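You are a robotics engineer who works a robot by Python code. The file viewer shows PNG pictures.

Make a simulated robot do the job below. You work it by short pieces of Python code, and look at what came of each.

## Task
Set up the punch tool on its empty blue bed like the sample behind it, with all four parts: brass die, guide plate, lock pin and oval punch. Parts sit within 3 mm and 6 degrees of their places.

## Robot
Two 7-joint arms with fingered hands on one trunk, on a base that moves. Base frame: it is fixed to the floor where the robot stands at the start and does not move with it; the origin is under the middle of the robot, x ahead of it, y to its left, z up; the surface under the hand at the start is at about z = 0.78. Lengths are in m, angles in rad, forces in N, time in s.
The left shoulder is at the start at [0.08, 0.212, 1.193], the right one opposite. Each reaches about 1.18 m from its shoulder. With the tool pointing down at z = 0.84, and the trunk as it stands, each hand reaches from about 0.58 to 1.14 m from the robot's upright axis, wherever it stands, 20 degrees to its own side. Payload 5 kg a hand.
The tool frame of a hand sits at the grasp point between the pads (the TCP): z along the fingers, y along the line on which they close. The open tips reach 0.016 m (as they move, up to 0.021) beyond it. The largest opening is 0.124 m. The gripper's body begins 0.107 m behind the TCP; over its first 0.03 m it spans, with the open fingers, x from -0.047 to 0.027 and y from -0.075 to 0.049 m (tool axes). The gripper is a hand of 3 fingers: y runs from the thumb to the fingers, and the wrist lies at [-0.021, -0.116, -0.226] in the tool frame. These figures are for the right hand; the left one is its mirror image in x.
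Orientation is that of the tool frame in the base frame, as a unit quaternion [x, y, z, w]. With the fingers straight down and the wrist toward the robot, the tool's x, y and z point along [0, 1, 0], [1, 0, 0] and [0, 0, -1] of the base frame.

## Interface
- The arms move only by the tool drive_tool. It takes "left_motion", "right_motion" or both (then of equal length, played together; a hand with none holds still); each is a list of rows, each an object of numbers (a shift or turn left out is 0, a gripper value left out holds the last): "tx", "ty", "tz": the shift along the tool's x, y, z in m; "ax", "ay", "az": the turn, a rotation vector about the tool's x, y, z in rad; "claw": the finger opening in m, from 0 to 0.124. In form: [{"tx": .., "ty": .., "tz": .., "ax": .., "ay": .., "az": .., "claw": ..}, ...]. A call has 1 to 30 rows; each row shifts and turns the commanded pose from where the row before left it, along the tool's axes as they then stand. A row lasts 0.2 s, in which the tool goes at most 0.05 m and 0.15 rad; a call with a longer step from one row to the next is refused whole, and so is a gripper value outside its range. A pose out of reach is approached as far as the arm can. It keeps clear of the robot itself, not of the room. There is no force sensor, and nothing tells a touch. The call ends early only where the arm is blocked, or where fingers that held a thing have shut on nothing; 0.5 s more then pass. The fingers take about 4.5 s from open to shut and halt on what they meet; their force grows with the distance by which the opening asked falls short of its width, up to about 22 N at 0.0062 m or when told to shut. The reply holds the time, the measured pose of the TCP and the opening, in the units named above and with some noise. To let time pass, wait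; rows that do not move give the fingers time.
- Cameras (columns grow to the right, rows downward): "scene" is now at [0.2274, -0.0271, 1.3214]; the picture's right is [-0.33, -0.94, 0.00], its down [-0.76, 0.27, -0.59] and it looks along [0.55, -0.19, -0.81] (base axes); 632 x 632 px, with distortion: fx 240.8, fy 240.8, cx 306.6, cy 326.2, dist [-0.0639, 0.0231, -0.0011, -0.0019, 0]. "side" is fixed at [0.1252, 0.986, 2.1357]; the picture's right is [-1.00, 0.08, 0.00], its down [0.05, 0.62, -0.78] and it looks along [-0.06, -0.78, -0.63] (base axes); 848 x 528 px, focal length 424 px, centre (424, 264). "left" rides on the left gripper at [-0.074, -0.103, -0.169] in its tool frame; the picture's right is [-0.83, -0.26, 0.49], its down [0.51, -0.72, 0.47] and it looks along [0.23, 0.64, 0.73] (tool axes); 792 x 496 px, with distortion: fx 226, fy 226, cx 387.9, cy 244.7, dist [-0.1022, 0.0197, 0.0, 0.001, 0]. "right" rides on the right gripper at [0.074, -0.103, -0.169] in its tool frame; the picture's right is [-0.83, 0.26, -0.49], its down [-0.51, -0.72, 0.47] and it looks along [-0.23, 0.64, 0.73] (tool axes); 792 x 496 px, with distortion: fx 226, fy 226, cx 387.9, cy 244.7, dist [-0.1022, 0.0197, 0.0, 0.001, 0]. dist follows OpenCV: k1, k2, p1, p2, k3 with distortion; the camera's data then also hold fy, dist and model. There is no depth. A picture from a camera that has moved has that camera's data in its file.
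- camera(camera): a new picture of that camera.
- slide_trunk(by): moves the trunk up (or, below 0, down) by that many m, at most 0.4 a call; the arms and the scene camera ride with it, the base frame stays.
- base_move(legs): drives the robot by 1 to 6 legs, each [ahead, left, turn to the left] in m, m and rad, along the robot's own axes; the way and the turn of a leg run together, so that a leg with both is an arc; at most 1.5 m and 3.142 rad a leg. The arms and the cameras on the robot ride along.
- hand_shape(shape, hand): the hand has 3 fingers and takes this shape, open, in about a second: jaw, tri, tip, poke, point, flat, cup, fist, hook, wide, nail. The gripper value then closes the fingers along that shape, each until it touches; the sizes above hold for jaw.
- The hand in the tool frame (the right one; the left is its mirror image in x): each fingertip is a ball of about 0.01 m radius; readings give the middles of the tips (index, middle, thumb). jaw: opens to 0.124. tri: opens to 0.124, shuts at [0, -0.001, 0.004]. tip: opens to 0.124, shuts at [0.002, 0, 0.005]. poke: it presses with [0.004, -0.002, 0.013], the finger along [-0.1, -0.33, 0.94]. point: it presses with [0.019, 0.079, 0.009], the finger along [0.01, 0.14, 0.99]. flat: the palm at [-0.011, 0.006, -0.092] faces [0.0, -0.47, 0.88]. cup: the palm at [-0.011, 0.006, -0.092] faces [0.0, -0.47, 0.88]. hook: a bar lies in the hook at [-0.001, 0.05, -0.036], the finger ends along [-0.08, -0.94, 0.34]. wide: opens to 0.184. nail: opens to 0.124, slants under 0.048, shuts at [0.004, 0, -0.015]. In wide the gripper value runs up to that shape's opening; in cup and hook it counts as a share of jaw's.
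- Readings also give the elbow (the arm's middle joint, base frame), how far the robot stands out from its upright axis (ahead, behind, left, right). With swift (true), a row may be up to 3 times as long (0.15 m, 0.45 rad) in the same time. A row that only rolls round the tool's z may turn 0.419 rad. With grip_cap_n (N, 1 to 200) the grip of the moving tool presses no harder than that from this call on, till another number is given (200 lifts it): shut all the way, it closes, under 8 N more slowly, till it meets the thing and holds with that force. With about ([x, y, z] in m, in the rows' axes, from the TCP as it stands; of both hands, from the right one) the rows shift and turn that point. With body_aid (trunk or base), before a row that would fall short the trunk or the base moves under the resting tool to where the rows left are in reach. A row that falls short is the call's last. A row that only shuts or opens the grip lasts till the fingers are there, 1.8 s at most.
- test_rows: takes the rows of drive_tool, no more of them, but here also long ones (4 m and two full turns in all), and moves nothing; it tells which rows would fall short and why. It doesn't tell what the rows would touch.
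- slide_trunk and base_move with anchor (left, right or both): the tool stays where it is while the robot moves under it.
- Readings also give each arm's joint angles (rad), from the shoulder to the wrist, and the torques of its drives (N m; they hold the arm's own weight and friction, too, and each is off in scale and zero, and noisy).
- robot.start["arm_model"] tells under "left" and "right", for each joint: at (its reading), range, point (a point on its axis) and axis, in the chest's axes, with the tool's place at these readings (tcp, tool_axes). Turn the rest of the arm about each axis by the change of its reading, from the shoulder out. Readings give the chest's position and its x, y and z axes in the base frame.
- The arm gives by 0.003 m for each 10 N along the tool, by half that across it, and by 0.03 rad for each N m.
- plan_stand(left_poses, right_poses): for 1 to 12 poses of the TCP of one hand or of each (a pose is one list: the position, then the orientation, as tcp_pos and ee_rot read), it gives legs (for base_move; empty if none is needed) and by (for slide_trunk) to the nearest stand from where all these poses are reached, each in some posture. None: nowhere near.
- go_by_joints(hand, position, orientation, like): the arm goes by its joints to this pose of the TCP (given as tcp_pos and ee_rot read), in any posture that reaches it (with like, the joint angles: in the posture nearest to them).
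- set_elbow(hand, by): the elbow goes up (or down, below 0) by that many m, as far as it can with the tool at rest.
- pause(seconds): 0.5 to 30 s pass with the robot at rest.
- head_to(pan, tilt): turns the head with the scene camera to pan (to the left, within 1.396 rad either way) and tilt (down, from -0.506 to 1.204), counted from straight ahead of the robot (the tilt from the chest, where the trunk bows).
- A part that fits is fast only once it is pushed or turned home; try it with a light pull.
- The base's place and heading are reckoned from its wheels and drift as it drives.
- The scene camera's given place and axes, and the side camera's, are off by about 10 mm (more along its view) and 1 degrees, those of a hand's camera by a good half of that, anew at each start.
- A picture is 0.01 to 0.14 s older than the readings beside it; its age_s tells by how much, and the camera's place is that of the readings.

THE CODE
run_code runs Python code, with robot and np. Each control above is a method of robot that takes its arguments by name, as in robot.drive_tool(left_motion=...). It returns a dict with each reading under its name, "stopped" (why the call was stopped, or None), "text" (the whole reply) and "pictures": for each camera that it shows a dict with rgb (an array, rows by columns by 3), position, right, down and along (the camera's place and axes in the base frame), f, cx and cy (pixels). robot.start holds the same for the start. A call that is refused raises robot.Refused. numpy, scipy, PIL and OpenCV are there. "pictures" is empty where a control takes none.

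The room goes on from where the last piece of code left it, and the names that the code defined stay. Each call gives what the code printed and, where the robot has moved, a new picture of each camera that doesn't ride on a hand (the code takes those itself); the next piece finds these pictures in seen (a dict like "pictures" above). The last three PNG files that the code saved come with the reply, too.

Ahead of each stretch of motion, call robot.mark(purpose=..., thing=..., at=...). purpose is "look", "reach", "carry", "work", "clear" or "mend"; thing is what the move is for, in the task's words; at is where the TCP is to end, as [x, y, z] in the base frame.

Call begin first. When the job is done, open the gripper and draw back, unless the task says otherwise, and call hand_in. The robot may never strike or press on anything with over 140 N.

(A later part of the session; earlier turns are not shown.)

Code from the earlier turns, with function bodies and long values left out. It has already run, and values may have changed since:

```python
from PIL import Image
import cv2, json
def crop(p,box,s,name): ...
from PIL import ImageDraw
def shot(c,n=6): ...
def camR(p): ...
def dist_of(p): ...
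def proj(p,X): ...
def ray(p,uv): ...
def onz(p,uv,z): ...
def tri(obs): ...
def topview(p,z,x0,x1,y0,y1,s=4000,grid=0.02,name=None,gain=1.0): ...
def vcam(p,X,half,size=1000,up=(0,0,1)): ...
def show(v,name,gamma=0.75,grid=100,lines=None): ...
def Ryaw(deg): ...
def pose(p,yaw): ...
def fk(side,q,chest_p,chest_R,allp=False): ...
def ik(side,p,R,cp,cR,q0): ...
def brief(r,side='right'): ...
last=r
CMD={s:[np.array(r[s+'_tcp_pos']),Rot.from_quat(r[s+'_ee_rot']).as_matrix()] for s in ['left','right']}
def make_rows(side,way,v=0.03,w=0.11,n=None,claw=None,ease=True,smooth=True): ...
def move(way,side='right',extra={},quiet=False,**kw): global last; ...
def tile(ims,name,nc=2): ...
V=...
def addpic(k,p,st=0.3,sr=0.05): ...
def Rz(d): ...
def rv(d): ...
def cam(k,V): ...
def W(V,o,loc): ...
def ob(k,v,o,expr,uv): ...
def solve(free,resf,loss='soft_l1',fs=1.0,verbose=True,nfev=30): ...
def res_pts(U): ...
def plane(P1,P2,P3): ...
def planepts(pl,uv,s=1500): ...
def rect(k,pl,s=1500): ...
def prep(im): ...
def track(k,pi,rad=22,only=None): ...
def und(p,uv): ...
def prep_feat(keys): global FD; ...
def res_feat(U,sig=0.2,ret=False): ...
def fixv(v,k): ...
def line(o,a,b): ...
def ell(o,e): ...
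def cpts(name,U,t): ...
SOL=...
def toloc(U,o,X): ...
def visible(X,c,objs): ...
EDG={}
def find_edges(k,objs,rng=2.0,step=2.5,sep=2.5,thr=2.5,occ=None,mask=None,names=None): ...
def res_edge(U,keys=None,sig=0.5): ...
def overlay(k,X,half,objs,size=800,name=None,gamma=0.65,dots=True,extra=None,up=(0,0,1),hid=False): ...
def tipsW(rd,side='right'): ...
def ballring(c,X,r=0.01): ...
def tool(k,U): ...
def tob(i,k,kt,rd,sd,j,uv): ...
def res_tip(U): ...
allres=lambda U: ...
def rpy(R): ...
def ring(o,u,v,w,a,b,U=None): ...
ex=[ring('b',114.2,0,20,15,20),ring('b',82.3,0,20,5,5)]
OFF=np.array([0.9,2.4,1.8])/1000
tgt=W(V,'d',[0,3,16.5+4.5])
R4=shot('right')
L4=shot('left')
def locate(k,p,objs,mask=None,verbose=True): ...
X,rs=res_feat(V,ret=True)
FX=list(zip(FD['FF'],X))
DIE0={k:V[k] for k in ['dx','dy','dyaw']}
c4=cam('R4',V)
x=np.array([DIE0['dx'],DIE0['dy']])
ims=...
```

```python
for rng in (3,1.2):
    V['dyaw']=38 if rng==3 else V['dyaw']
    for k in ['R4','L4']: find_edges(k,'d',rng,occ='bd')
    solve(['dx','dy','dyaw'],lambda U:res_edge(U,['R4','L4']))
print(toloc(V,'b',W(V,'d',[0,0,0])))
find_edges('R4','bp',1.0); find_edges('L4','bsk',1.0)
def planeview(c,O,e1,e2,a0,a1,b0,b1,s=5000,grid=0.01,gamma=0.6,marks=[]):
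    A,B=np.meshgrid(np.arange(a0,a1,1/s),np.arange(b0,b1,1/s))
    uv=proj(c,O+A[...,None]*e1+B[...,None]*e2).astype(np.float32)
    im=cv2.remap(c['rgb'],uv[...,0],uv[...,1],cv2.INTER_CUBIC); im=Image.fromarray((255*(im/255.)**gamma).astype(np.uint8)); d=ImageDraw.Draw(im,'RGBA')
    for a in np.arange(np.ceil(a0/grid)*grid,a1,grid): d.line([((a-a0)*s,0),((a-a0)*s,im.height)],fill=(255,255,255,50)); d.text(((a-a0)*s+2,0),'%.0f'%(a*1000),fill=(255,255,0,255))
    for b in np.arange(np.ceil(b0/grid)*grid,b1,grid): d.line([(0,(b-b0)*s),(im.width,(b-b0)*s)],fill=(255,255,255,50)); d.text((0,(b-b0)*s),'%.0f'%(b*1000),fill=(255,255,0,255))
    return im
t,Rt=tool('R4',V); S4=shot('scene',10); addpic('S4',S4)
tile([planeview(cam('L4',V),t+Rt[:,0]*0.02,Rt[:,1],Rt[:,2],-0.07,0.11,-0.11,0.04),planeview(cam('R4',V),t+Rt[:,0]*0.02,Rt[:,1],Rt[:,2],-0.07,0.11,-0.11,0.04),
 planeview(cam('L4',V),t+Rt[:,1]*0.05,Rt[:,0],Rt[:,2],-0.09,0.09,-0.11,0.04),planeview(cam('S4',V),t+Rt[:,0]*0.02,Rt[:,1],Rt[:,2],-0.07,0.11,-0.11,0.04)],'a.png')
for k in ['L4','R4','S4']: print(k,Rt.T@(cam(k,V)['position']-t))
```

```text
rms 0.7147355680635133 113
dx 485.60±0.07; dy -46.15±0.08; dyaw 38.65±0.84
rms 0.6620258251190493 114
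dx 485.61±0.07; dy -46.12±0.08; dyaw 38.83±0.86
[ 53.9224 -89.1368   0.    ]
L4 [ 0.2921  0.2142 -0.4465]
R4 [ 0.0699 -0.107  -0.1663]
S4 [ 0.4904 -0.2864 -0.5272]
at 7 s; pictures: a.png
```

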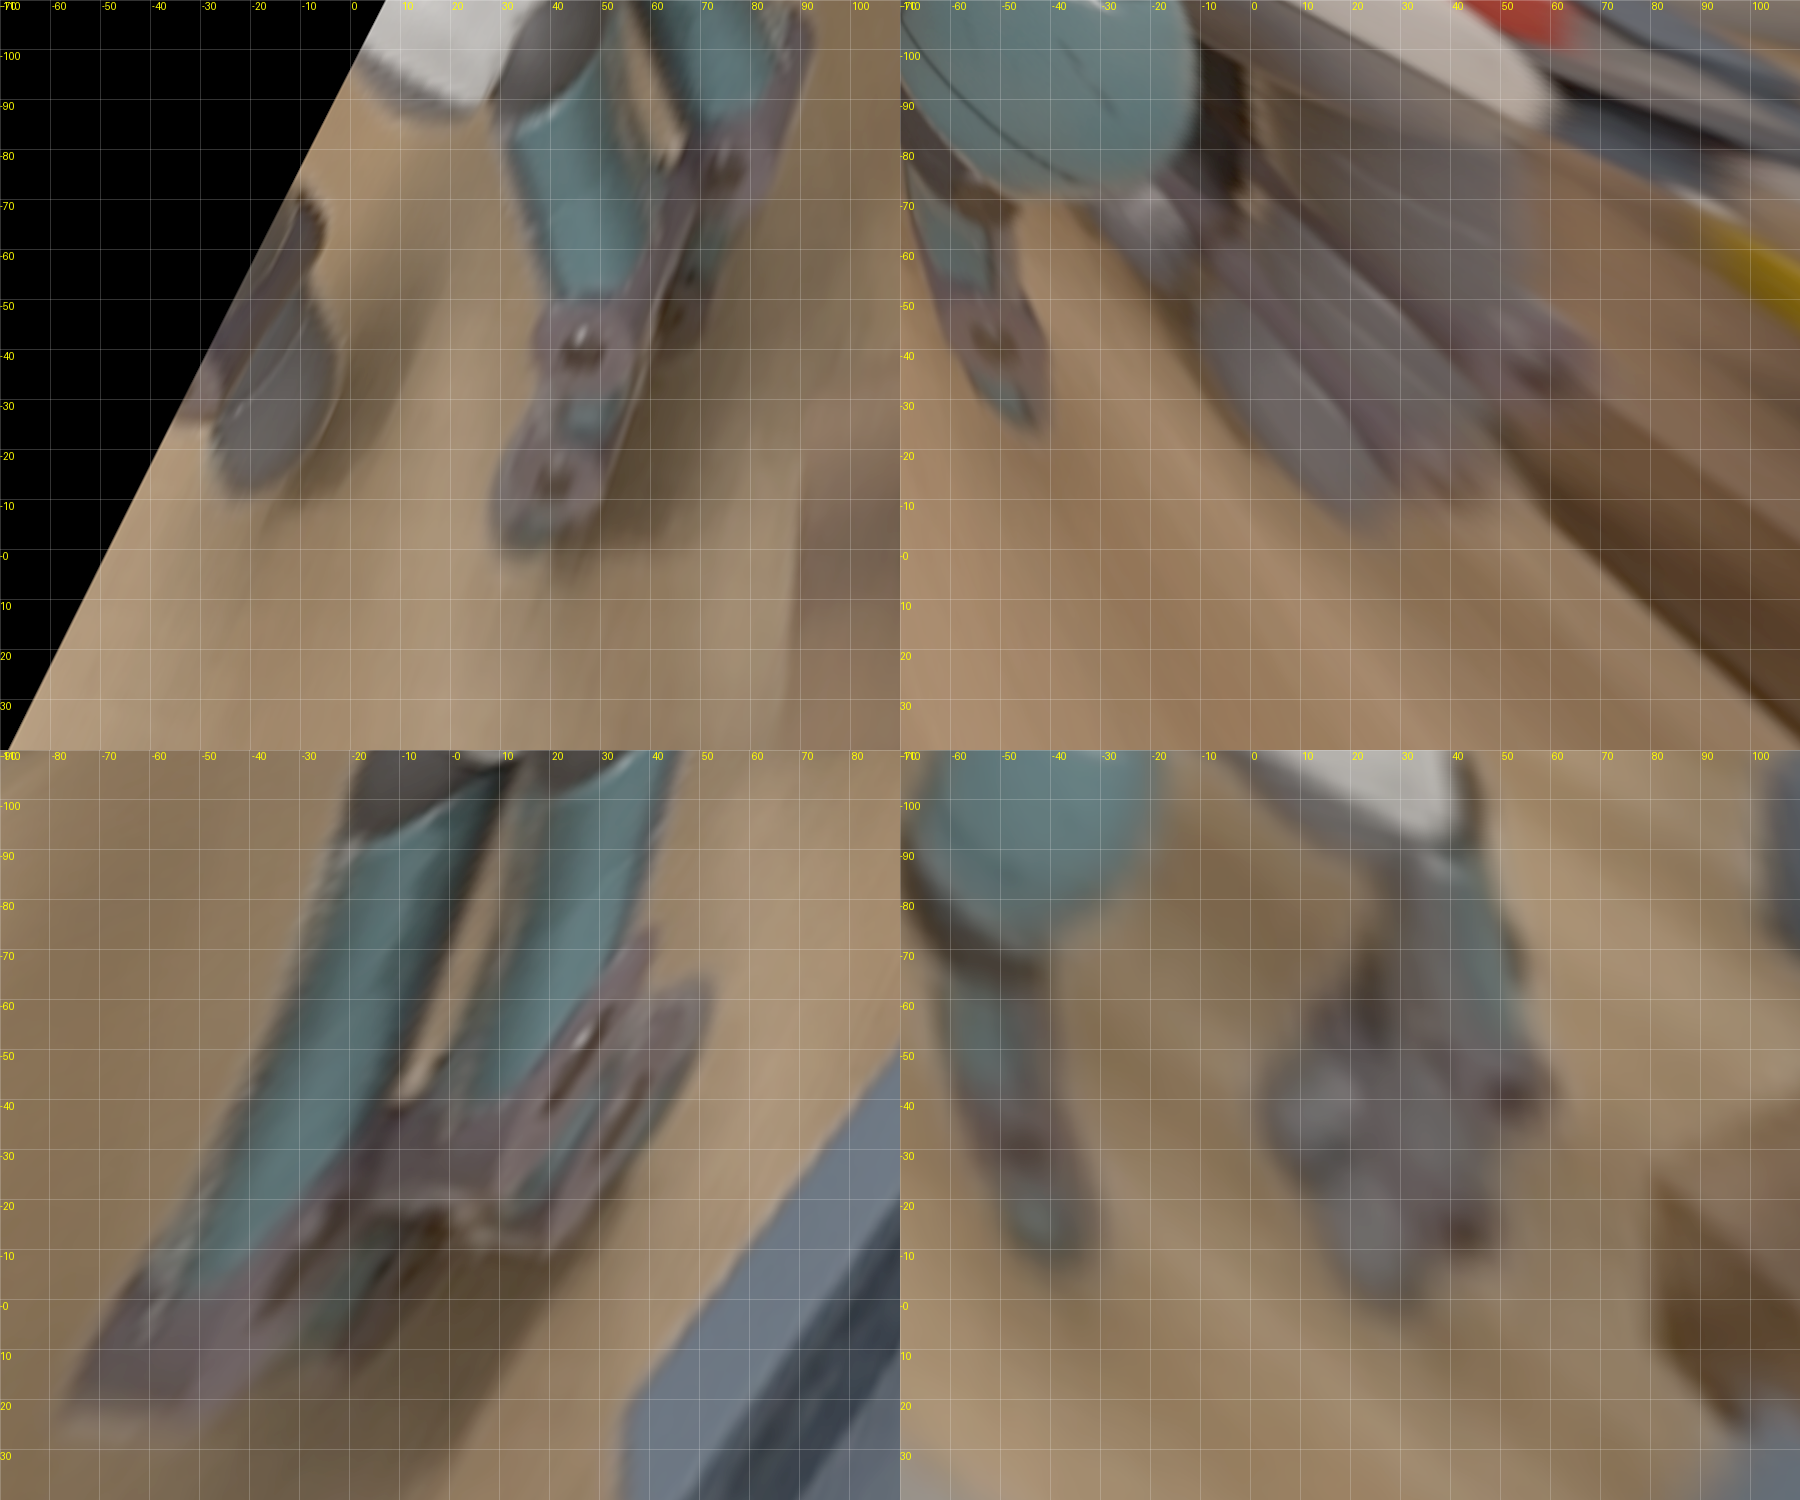

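```python
OFF=np.array([1.4,2.1,1.2])/1000
B=lambda u,v,w: W(V,'b',[u,v,w])
by=V['byaw']
robot.mark(purpose='mend',thing='brass die',at=list(map(float,B(39.5,-81.8,21))))
r=move([(B(80,-128,48)-OFF,28),(B(40,-96,38)-OFF,by-1),(B(39.5,-81.8,21)-OFF,by-1)],claw=0.068,v=0.02)
R5=shot('right'); L5=shot('left')
locate('R5',R5,'bp'); locate('L5',L5,'bsk')
print(toloc(V,'b',tool('R5',V)[0]))
tile([overlay(k,W(V,'d',[0,0,20]),0.07,'db',800,dots=False) for k in ['R5','L5']],'a.png')
```

```text
stopped None t 9.6
right pos [0.4696, -0.0443, 0.8042] rpy [ 0.05 -0.25 16.1 ] w 0.0665
 tips [[0.0082, 0.0433, 0.0043], [-0.0158, 0.0429, 0.0042], [0.0006, -0.0445, 0.0048]]
 q [1.089, 0.632, -0.698, 2.079, 0.529, -1.459, 0.606]
 tau [31.55, 10.35, 13.06, 8.05, -0.2, 1.05, 0.12]
 elbow [0.0991, -0.4125, 0.8699] chest [-0.156, 0.0591, 1.2036] base [-0.2161, 0.0596, 0.003]
 rows 10 meas-cmd mm [ 1.3  1.1 -0. ] deg [ 0.11 -0.23  0.02]
R5 feat 30 edges 538 e [ 0.6  -0.05 -1.47  0.1  -0.1  -0.07] res 0.39
 true tcp [469.2448 -43.4879 805.4357] rpy [ 0.079  -0.2473 16.1232] true-cmd [0.9801 1.9529 1.1984]
L5 feat 80 edges 694 e [ 0.11 -0.06 -0.12  0.01 -0.02  0.03] res 0.21
[ 39.0554 -81.8173  20.9984]
at 10 s; pictures: scene, side, a.png
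```

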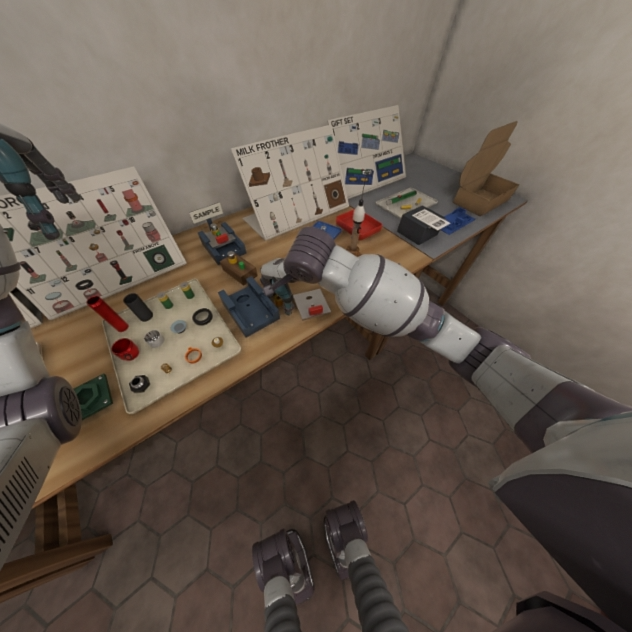

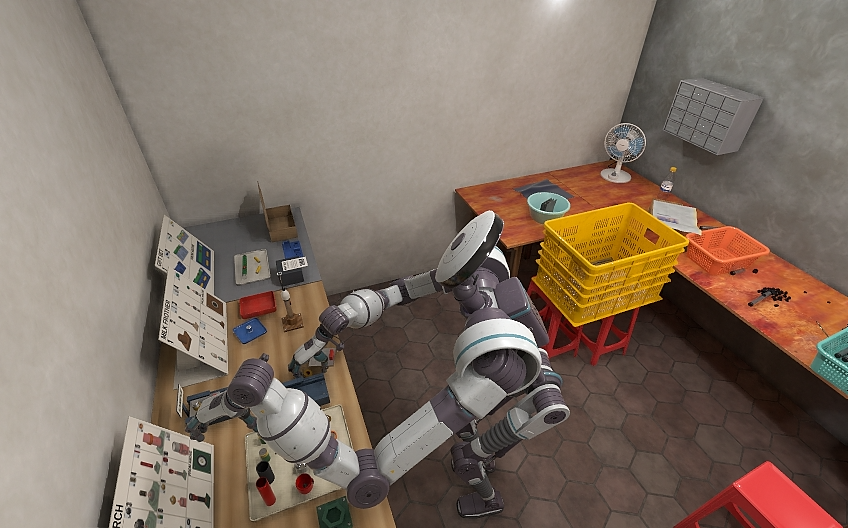

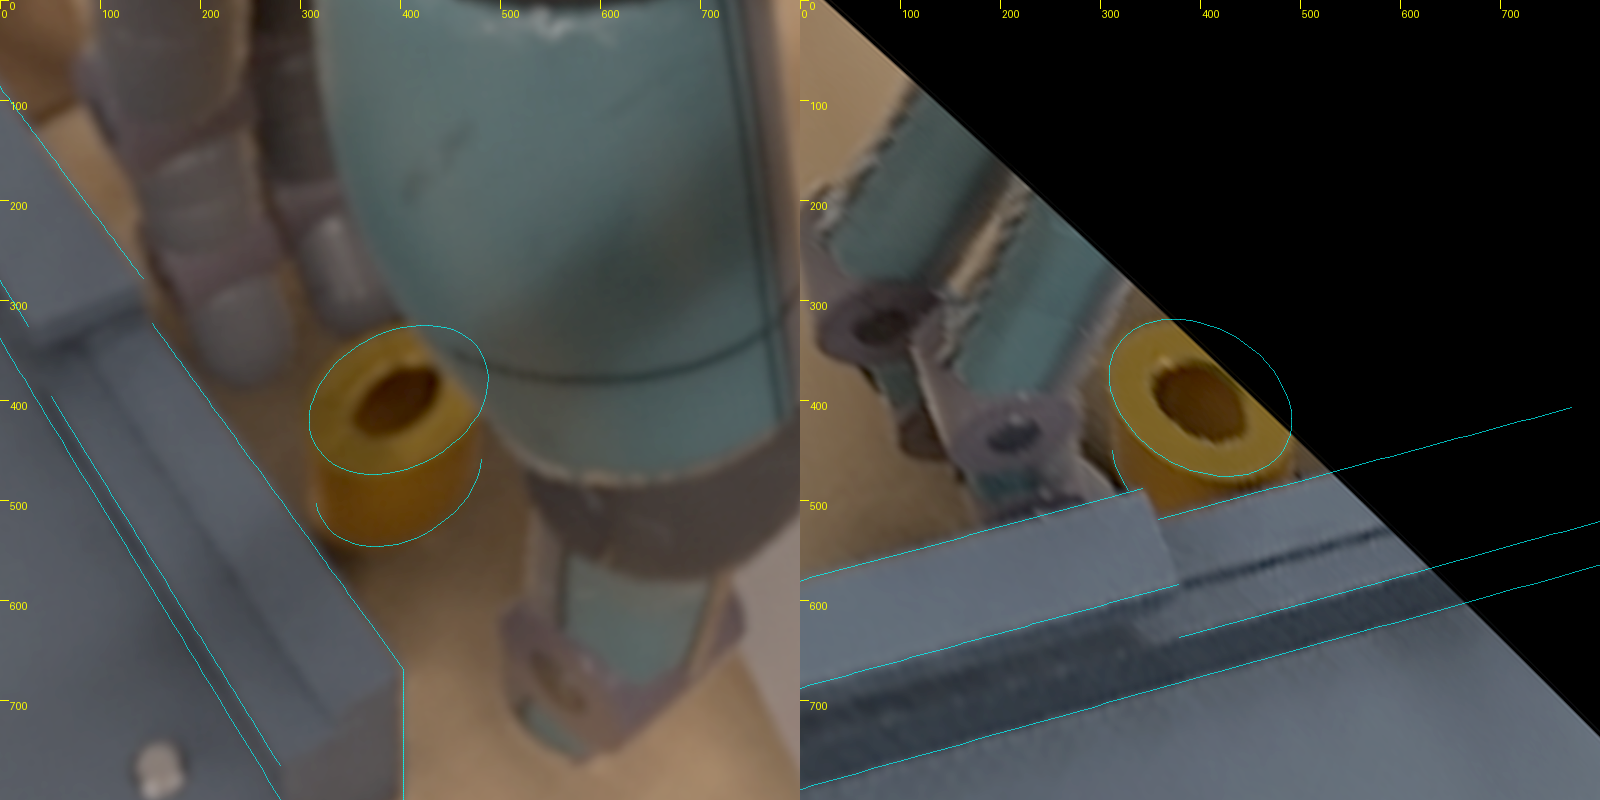

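```python
def grip(w,cap=None,n=1,side='right'):
    global last
    kw={} if cap is None else dict(grip_cap_n=cap)
    r=robot.drive_tool(**{side+'_motion':[dict(claw=float(w))]*n},**kw); last=r; brief(r,side); return r
robot.mark(purpose='reach',thing='brass die',at=list(map(float,B(39.5,-81.8,21))))
r=grip(0.0,10,2)
R6=shot('right')
locate('R6',R6,'bp')
t,Rt=tool('R6',V)
tile([overlay('R6',t,0.045,'db',800,dots=False),planeview(cam('R6',V),np.r_[t[:2],(V['zt']+21)/1000],-Rt[:,0],-Rt[:,1],-0.04,0.04,-0.04,0.04,10000)],'a.png')
```

```text
stopped None t 12.9
right pos [0.4695, -0.0443, 0.8041] rpy [ 0.05 -0.25 16.1 ] w 0.029
 tips [[0.0096, 0.0269, 0.0048], [-0.0152, 0.0344, 0.0038], [0.0005, -0.0114, 0.0025]]
 q [1.089, 0.632, -0.698, 2.079, 0.531, -1.457, 0.604]
 tau [31.73, 10.82, 13.47, 8.36, -0.5, 0.94, 0.15]
 elbow [0.0991, -0.4125, 0.8699] chest [-0.156, 0.0589, 1.2035] base [-0.2161, 0.0596, 0.003]
R6 feat 31 edges 543 e [ 0.61 -0.04 -1.29  0.1  -0.1  -0.08] res 0.35
 true tcp [469.2676 -43.5116 805.1563] rpy [ 0.1119 -0.2434 16.1803] true-cmd [1.0029 1.9292 0.9191]
at 13 s; pictures: scene, side, a.png
```

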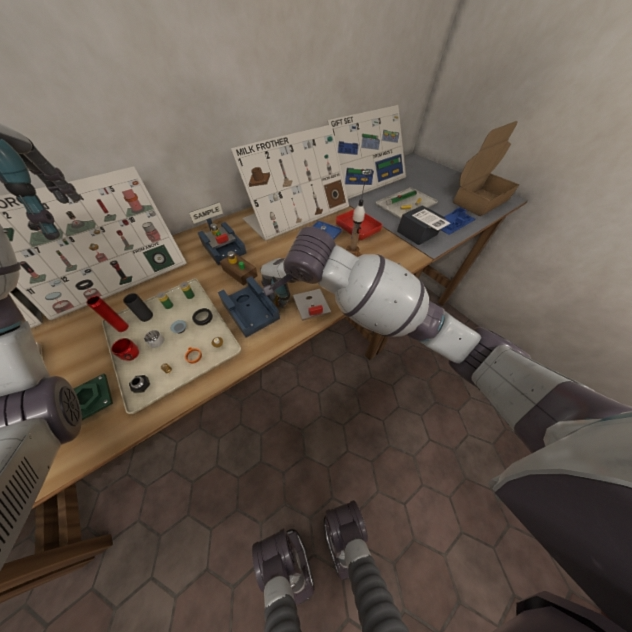

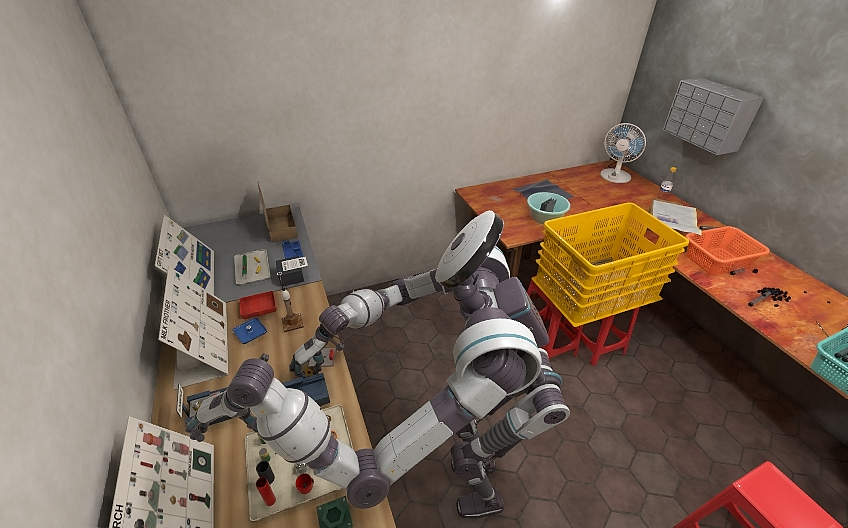

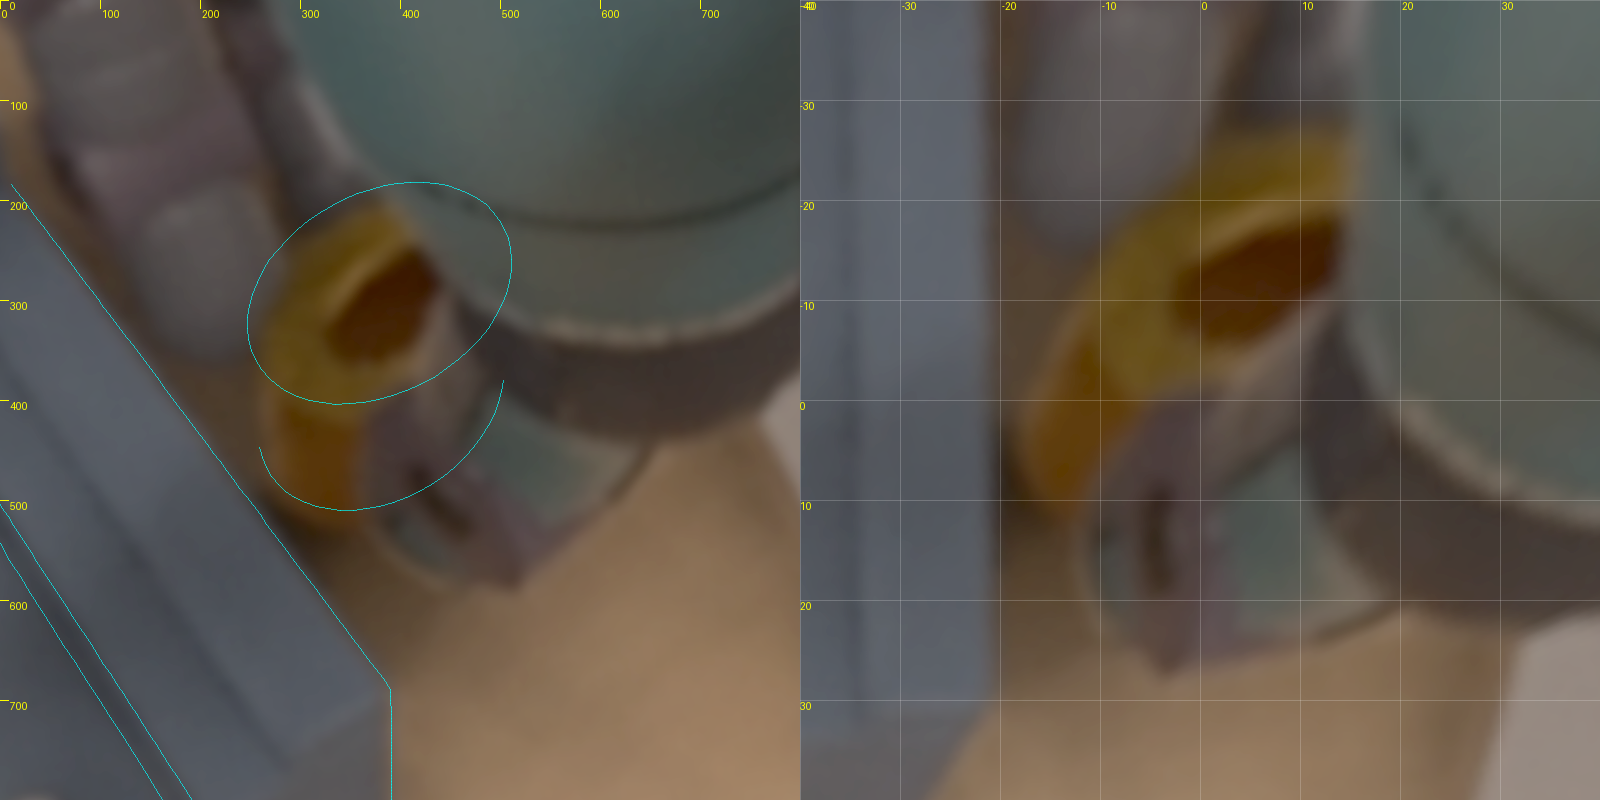

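```python
V.update(ia=9.7,ib=6.2,dc=1.5)
ell('d','0,0,dh-dc,ib,ia')
SOL[:]=[s_ for s_ in SOL if s_[0]!='d']+[('d','t','db,da,0,dh')]
def visible(X,c,objs):
    d=c['position']-X; d/=np.linalg.norm(d,axis=1,keepdims=True)
    Q=X[:,None]+d[:,None]*np.r_[np.arange(0.3,5,0.3),np.arange(5,120,0.7)][None,:,None]/1000; vis=np.ones(len(X),bool)
    for o,ty,e in SOL:
        if o not in objs: continue
        g=eval(e,{},V); l=toloc(V,o,Q); m=0.01
        if ty=='b': ins=(l[...,0]>g[0]+m)&(l[...,0]<g[1]-m)&(l[...,1]>g[2]+m)&(l[...,1]<g[3]-m)&(l[...,2]>g[4]+m)&(l[...,2]<g[5]-m)
        else:
            rr=(l[...,0]/(g[0]-m))**2+(l[...,1]/(g[1]-m))**2
            ins=(rr<1)&(l[...,2]>g[2]+m)&(l[...,2]<g[3]-m)
            if ty=='t': ins&=rr>0.5
        vis&=~ins.any(1)
    return vis
# full 6-DOF object poses
for o in 'bspkdnq':
    for k in ['Z','Rx','Ry']: V[o+k]=0.
def oR(U,o):
    R=Rz(U[o+'yaw'])
    return R@rv([U[o+'Rx'],U[o+'Ry'],0]) if (U[o+'Rx'] or U[o+'Ry']) else R
def W(U,o,loc): return (np.asarray(loc,float)@oR(U,o).T+np.array([U[o+'x'],U[o+'y'],U['zt']+U[o+'Z']]))/1000
def toloc(U,o,X): return (np.asarray(X)*1000-np.array([U[o+'x'],U[o+'y'],U['zt']+U[o+'Z']]))@oR(U,o)
def vmask(k,X,half,size,poly,base=None):
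    c=cam(k,V); v=vcam(c,X,half,size); uv=proj(c,c['position']+ray(v,np.array(poly,float)))
    m=np.ones(c['rgb'].shape[:2],np.uint8) if base is None else base.copy()
    cv2.fillPoly(m,[uv.round().astype(np.int32)],0); return m
m5=vmask('R5',W(V,'d',[0,0,20]),0.07,800,[(300,330),(390,330),(480,430),(500,560),(350,560),(290,480)])
find_edges('R5','d',1.5,mask=m5,occ='bd'); find_edges('R4','d',1.5,occ='bd'); find_edges('L4','d',2.5,occ='bd')
solve('dx dy dyaw da db dh ia ib dc'.split(),lambda U:res_edge(U,['R4','L4','R5']))
m6=vmask('R6',t,0.045,800,[(245,330),(290,240),(365,190),(415,275),(395,350),(345,400),(335,550),(300,545),(245,470)])
x=t+Rt@[-0.0072,0.012,0]; V.update(dx=x[0]*1000,dy=x[1]*1000)
for rng in (2,1):
    print(find_edges('R6','d',rng,step=1.5,mask=m6)); solve('dx dy dyaw'.split(),lambda U:res_edge(U,['R6']))
print(Rt.T@(W(V,'d',[0,0,0])-t))
overlay('R6',t,0.045,'db',800,'a.png')
```

```text
rms 0.6333405447806639 221
dx 485.73±0.05; dy -46.04±0.05; dyaw 38.98±0.63; da 19.04±0.08; db 13.80±0.07; dh 20.44±0.13; ia 9.89±0.15; ib 6.28±0.10; dc 1.22±0.20
52
rms 0.7611091343914668 55
dx 483.23±0.17; dy -46.79±0.16; dyaw 38.56±2.09
50
rms 0.674992713625726 53
dx 483.16±0.16; dy -46.85±0.16; dyaw 38.23±2.05
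[-0.0071  0.0123  0.0208]
at 13 s; pictures: a.png
```

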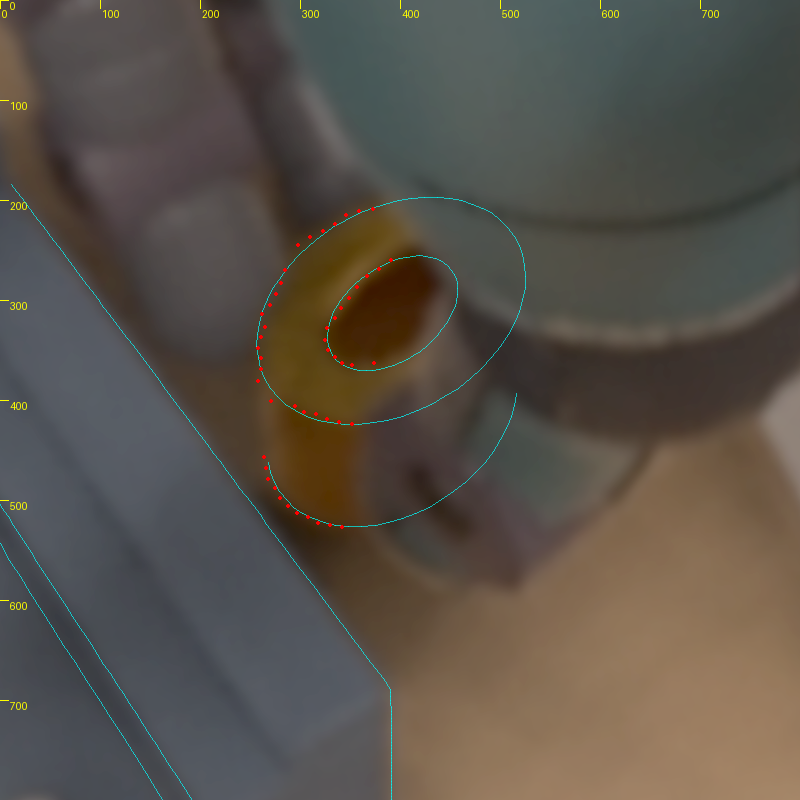

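```python
hd=Rt.T@(W(V,'d',[0,0,0])-t)
yaw1=by-22.3
T1=B(58,-104,0)-Ryaw(yaw1)@hd
OFF=np.array([1.0,1.9,1.0])/1000
robot.mark(purpose='mend',thing='brass die',at=list(map(float,B(58,-101,21))))
p0=CMD['right'][0]; p1=T1-OFF+[0,0,0.0003]
r=move([(p0+0.1*(p1-p0)+[0,0,0.005],by-2),(p0+0.9*(p1-p0)+[0,0,0.005],yaw1+1),(p1,yaw1)],v=0.008,w=0.09,quiet=True)
r=grip(0.052)
R7=shot('right'); locate('R7',R7,'bp')
t,Rt=tool('R7',V); x=t+Rt@hd; V.update(dx=x[0]*1000,dy=x[1]*1000,dyaw=by)
overlay('R7',t,0.055,'db',900,'a.png',dots=False)
```

```text
rows 7 meas-cmd mm [ 0.3  1.4 -0.1] deg [ 0.23 -0.25 -0.04]
stopped None t 16.5
right pos [0.4814, -0.0517, 0.8046] rpy [ 0.25 -0.23 -5.27] w 0.0559
 tips [[0.008, 0.0364, 0.0054], [-0.0163, 0.0425, 0.0056], [-0.0001, -0.0357, 0.0031]]
 q [1.094, 0.546, -0.703, 2.065, 0.311, -1.663, 0.897]
 tau [32.15, 8.48, 12.45, 9.1, -0.74, 0.79, 0.14]
 elbow [0.1101, -0.3791, 0.8519] chest [-0.1546, 0.0598, 1.203] base [-0.2161, 0.0596, 0.003]
R7 feat 38 edges 591 e [ 0.89 -0.73 -0.59 -0.03 -0.16 -0.05] res 0.39
 true tcp [481.7405 -49.9582 807.0024] rpy [ 0.2511 -0.1139 -5.1205] true-cmd [0.4974 2.8623 2.5074]
at 16 s; pictures: scene, side, a.png
```

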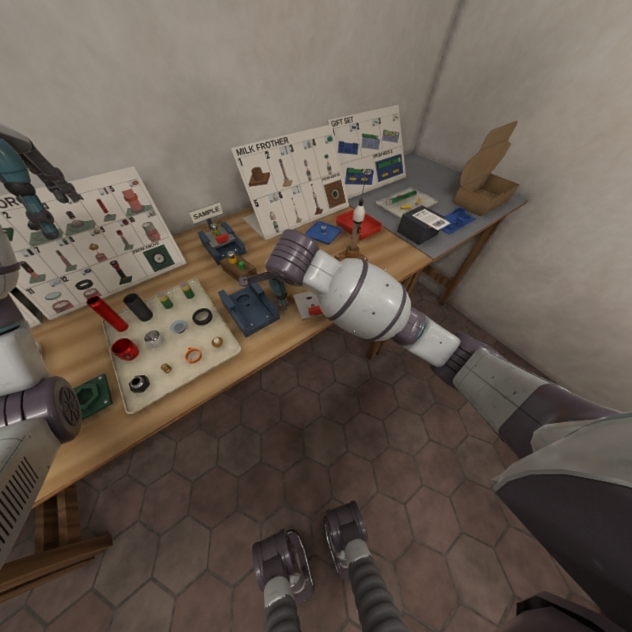

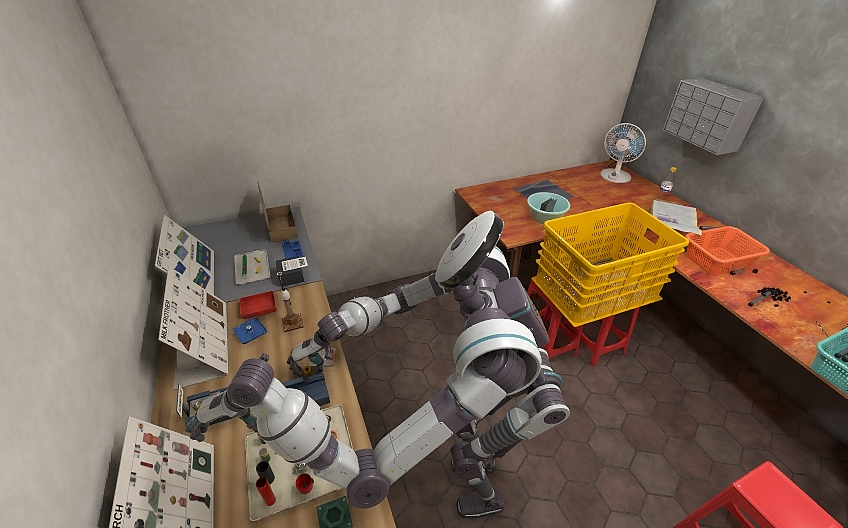

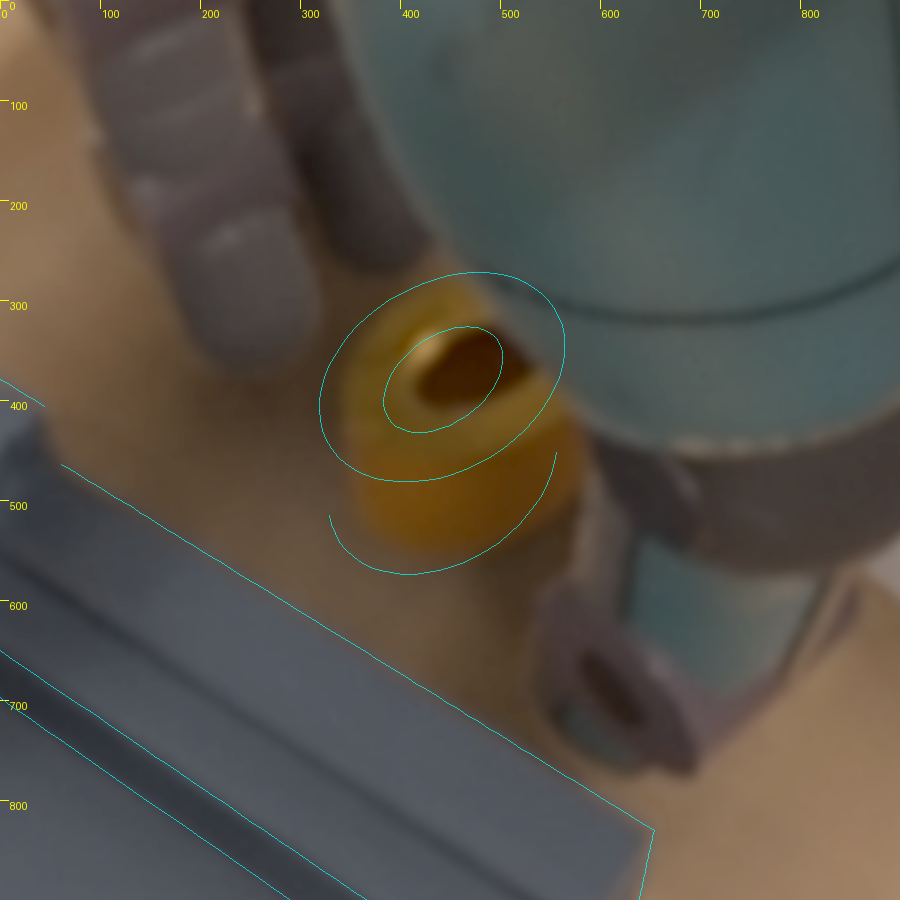

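```python
m7=vmask('R7',t,0.055,900,[(325,400),(350,310),(440,262),(500,345),(570,425),(570,510),(480,575),(380,570),(330,500)])
x=t+Rt@(hd+[-0.0045,0.001,0]); V.update(dx=x[0]*1000,dy=x[1]*1000,dyaw=by-5)
for rng in (2,1.5,1):
    print(find_edges('R7','d',rng,step=1.5,mask=m7,thr=1.5)); solve('dx dy dyaw'.split(),lambda U:res_edge(U,['R7']))
print(Rt.T@(W(V,'d',[0,0,0])-t),toloc(V,'b',W(V,'d',[0,0,0])))
L7=shot('left'); locate('L7',L7,'bsk')
tile([overlay('R7',t,0.055,'db',900),overlay('L7',t,0.055,'db',900,dots=False)],'a.png')
```

```text
73
rms 0.751089391160689 76
dx 492.46±0.17; dy -62.77±0.16; dyaw 4.00±1.88
82
rms 0.6812899330112105 85
dx 492.34±0.13; dy -62.92±0.14; dyaw 0.59±1.70
78
rms 0.6340363323442205 81
dx 492.35±0.13; dy -62.96±0.13; dyaw 0.40±1.76
[-0.0121  0.0117  0.0225] [  55.427  -107.2139    0.    ]
L7 feat 80 edges 699 e [ 0.01 -0.07 -0.11  0.01 -0.02  0.04] res 0.2
at 16 s; pictures: a.png
```

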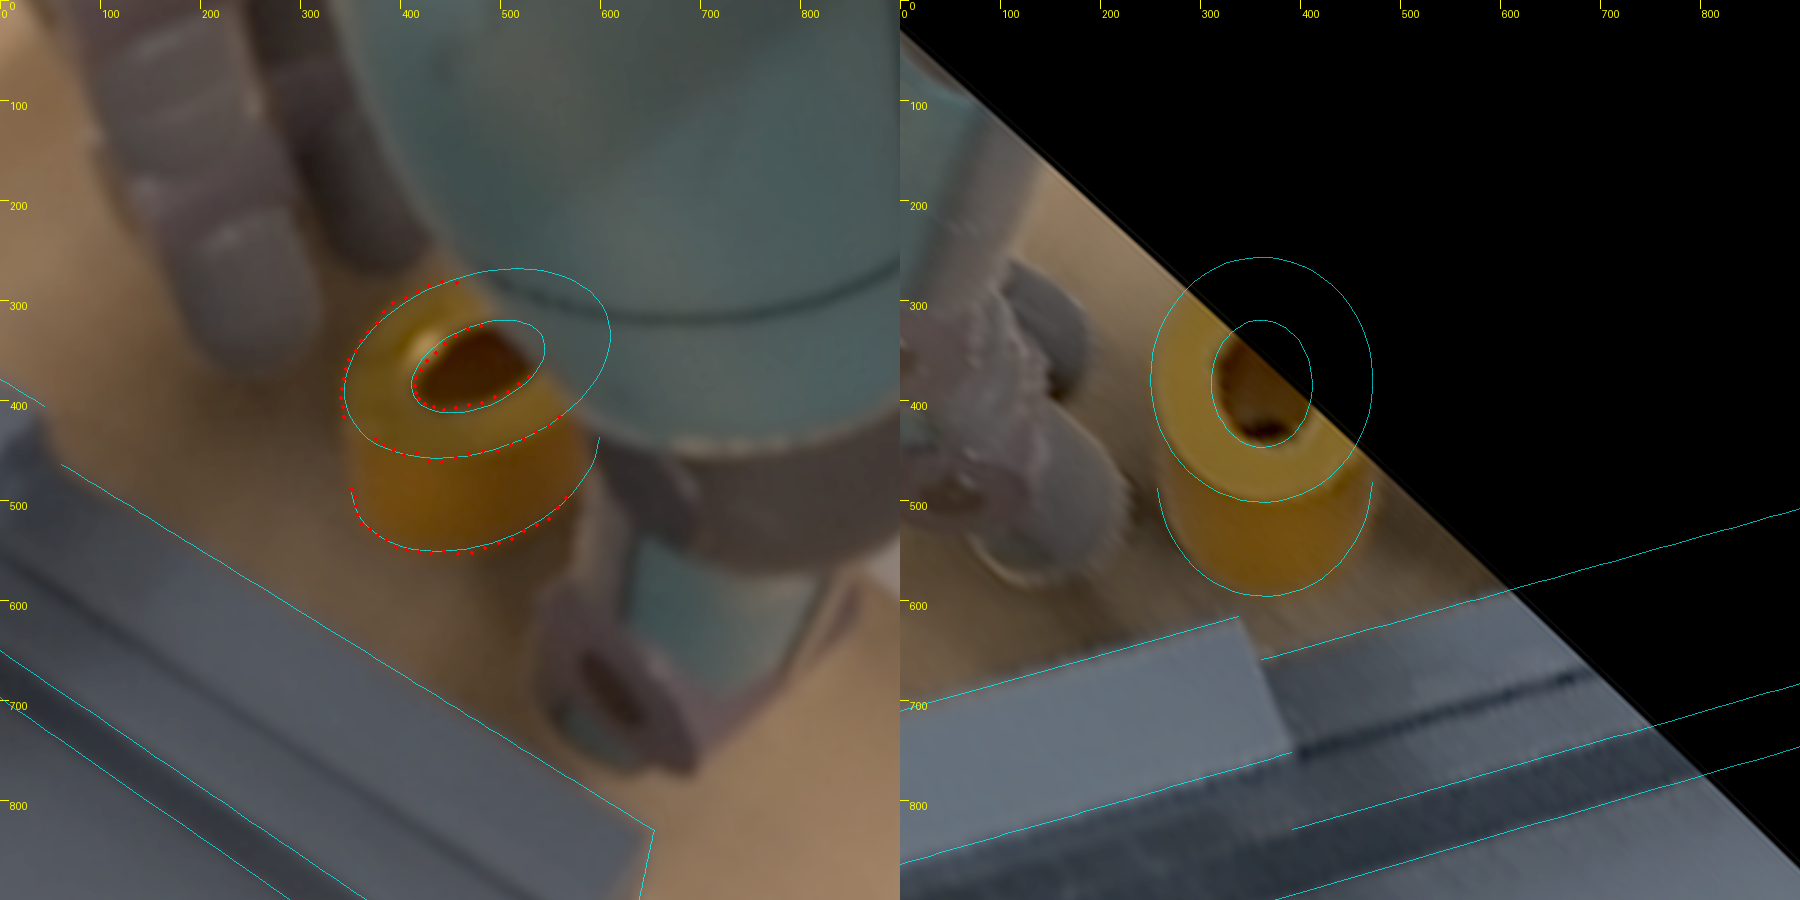

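```python
find_edges('L7','d',1.5,step=3,occ='bd'); solve('dx dy dyaw'.split(),lambda U:res_edge(U,['R7','L7']))
OFF=np.array([0.7,2.5,2.0])/1000
tgt=W(V,'d',[0,3.0,21.0])
robot.mark(purpose='reach',thing='brass die',at=list(map(float,tgt)))
r=move([(tgt-OFF,V['dyaw'])],claw=0.042,v=0.007,quiet=True)
r=grip(0.0,10,2)
R8=shot('right'); locate('R8',R8,'bp'); t,Rt=tool('R8',V)
L8=shot('left'); locate('L8',L8,'bsk')
tile([overlay('R8',t,0.045,'db',900,dots=False),overlay('L8',t,0.045,'db',900,dots=False)],'a.png')
```

```text
rms 0.6476231036417773 144
dx 491.98±0.10; dy -63.17±0.09; dyaw 1.78±1.25
 rows 3 meas-cmd mm [ 0.7  1.5 -0.7] deg [-0.16 -0.16 -0.08]
stopped None t 19.5
right pos [0.4919, -0.0611, 0.8028] rpy [-0.16 -0.16  1.7 ] w 0.0202
 tips [[0.008, 0.0195, 0.0053], [-0.0157, 0.0175, 0.0055], [-0.0001, -0.023, 0.0038]]
 q [1.1, 0.585, -0.689, 2.042, 0.394, -1.569, 0.785]
 tau [32.42, 10.5, 13.35, 9.3, -0.6, 0.7, 0.16]
 elbow [0.1084, -0.3972, 0.861] chest [-0.1546, 0.0599, 1.2031] base [-0.2161, 0.0596, 0.003]
R8 feat 32 edges 667 e [ 1.33 -0.71 -0.72  0.05 -0.13 -0.09] res 0.37
 true tcp [492.0774 -60.3587 804.9874] rpy [ 0.0278 -0.114   1.7694] true-cmd [0.8876 2.3097 1.5501]
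L8 feat 80 edges 701 e [ 0.03 -0.12 -0.14  0.01 -0.02  0.04] res 0.2
at 19 s; pictures: scene, side, a.png
```

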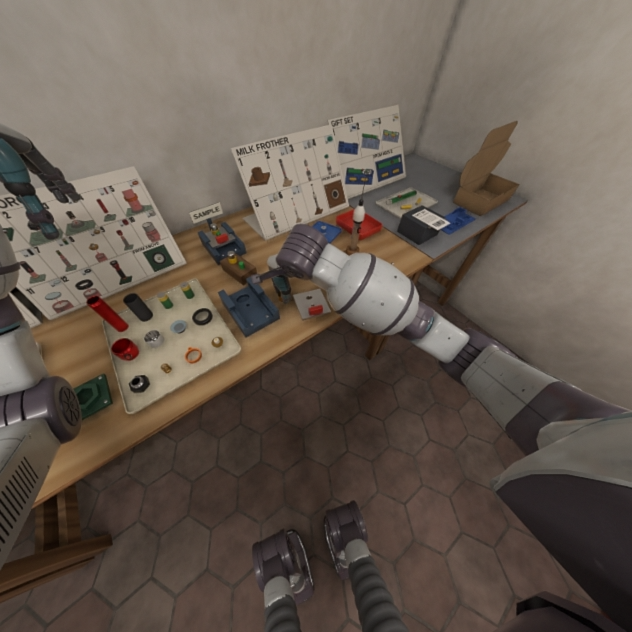

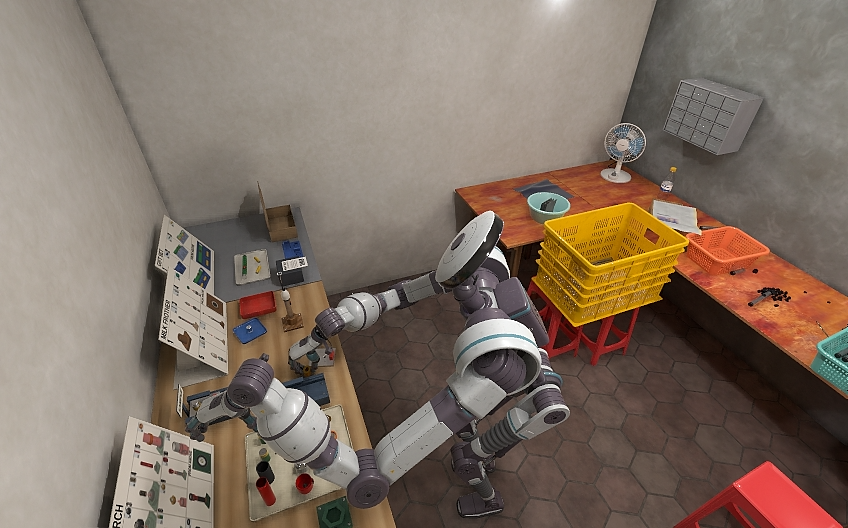

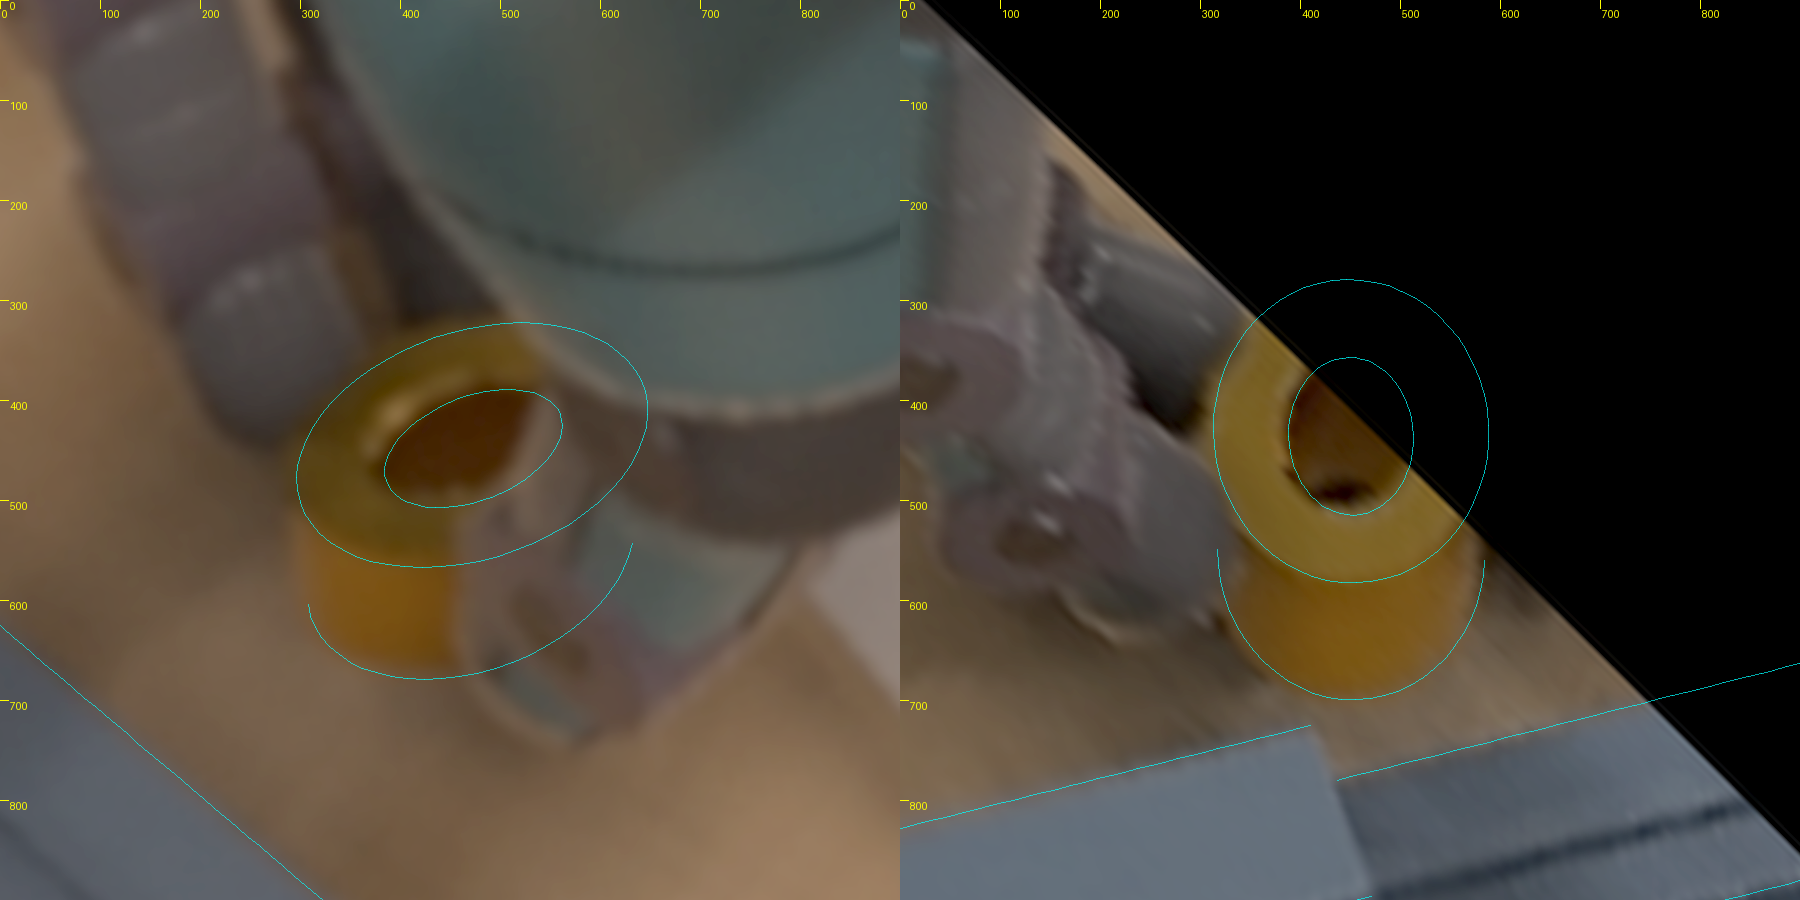

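```python
hd=np.array([-0.0028,0.0008,0.0205])
def tcp_for(X,yaw,h): return X-(Ryaw(yaw) if np.isscalar(yaw) else yaw)@h
robot.mark(purpose='carry',thing='brass die',at=list(map(float,tcp_for(B(114.3,0,13),by,hd))))
r=move([(tcp_for(B(58,-103,48),4,hd)-OFF,4),(tcp_for(B(72,-78,68),8,hd)-OFF,8),(tcp_for(B(107,-14,66),by,hd)-OFF,by),(tcp_for(B(114.3,0,52),by,hd)-OFF,by),(tcp_for(B(114.3,0,29),by,hd)-OFF,by)],v=0.02)
R9=shot('right'); locate('R9',R9,'bp'); t,Rt=tool('R9',V)
L9=shot('left'); locate('L9',L9,'sk')
x=t+Rt@hd; V.update(dx=x[0]*1000,dy=x[1]*1000,dZ=x[2]*1000-V['zt'],dyaw=by)
tile([overlay('R9',t,0.055,'db',900,dots=False,extra=ex),overlay('L9',t,0.055,'db',900,dots=False,extra=ex)],'a.png')
```

```text
stopped None t 22.6
right pos [0.515, 0.0566, 0.8321] rpy [-0.04  0.25 16.83] w 0.0211
 tips [[0.0084, 0.0194, 0.0049], [-0.0157, 0.0175, 0.0055], [0.0003, -0.0222, 0.0034]]
 q [1.248, 0.419, -0.792, 1.922, 0.473, -1.545, 0.623]
 tau [38.04, 4.06, 13.92, 9.57, -0.5, 1.06, 0.17]
 elbow [0.1766, -0.3241, 0.8732] chest [-0.1545, 0.0599, 1.2035] base [-0.2161, 0.0596, 0.003]
 rows 13 meas-cmd mm [ 0.1 -0.2  0.2] deg [-0.12  0.23 -0.24]
R9 feat 39 edges 418 e [ 1.79  0.51 -1.15  0.08 -0.05 -0.09] res 0.36
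 true tcp [515.6992  57.7362 833.9298] rpy [-0.0448  0.1184 16.9136] true-cmd [0.8393 0.9769 1.9926]
L9 feat 80 edges 211 e [ 0.15 -0.03 -0.09  0.02 -0.02  0.03] res 0.21
at 23 s; pictures: scene, side, a.png
```

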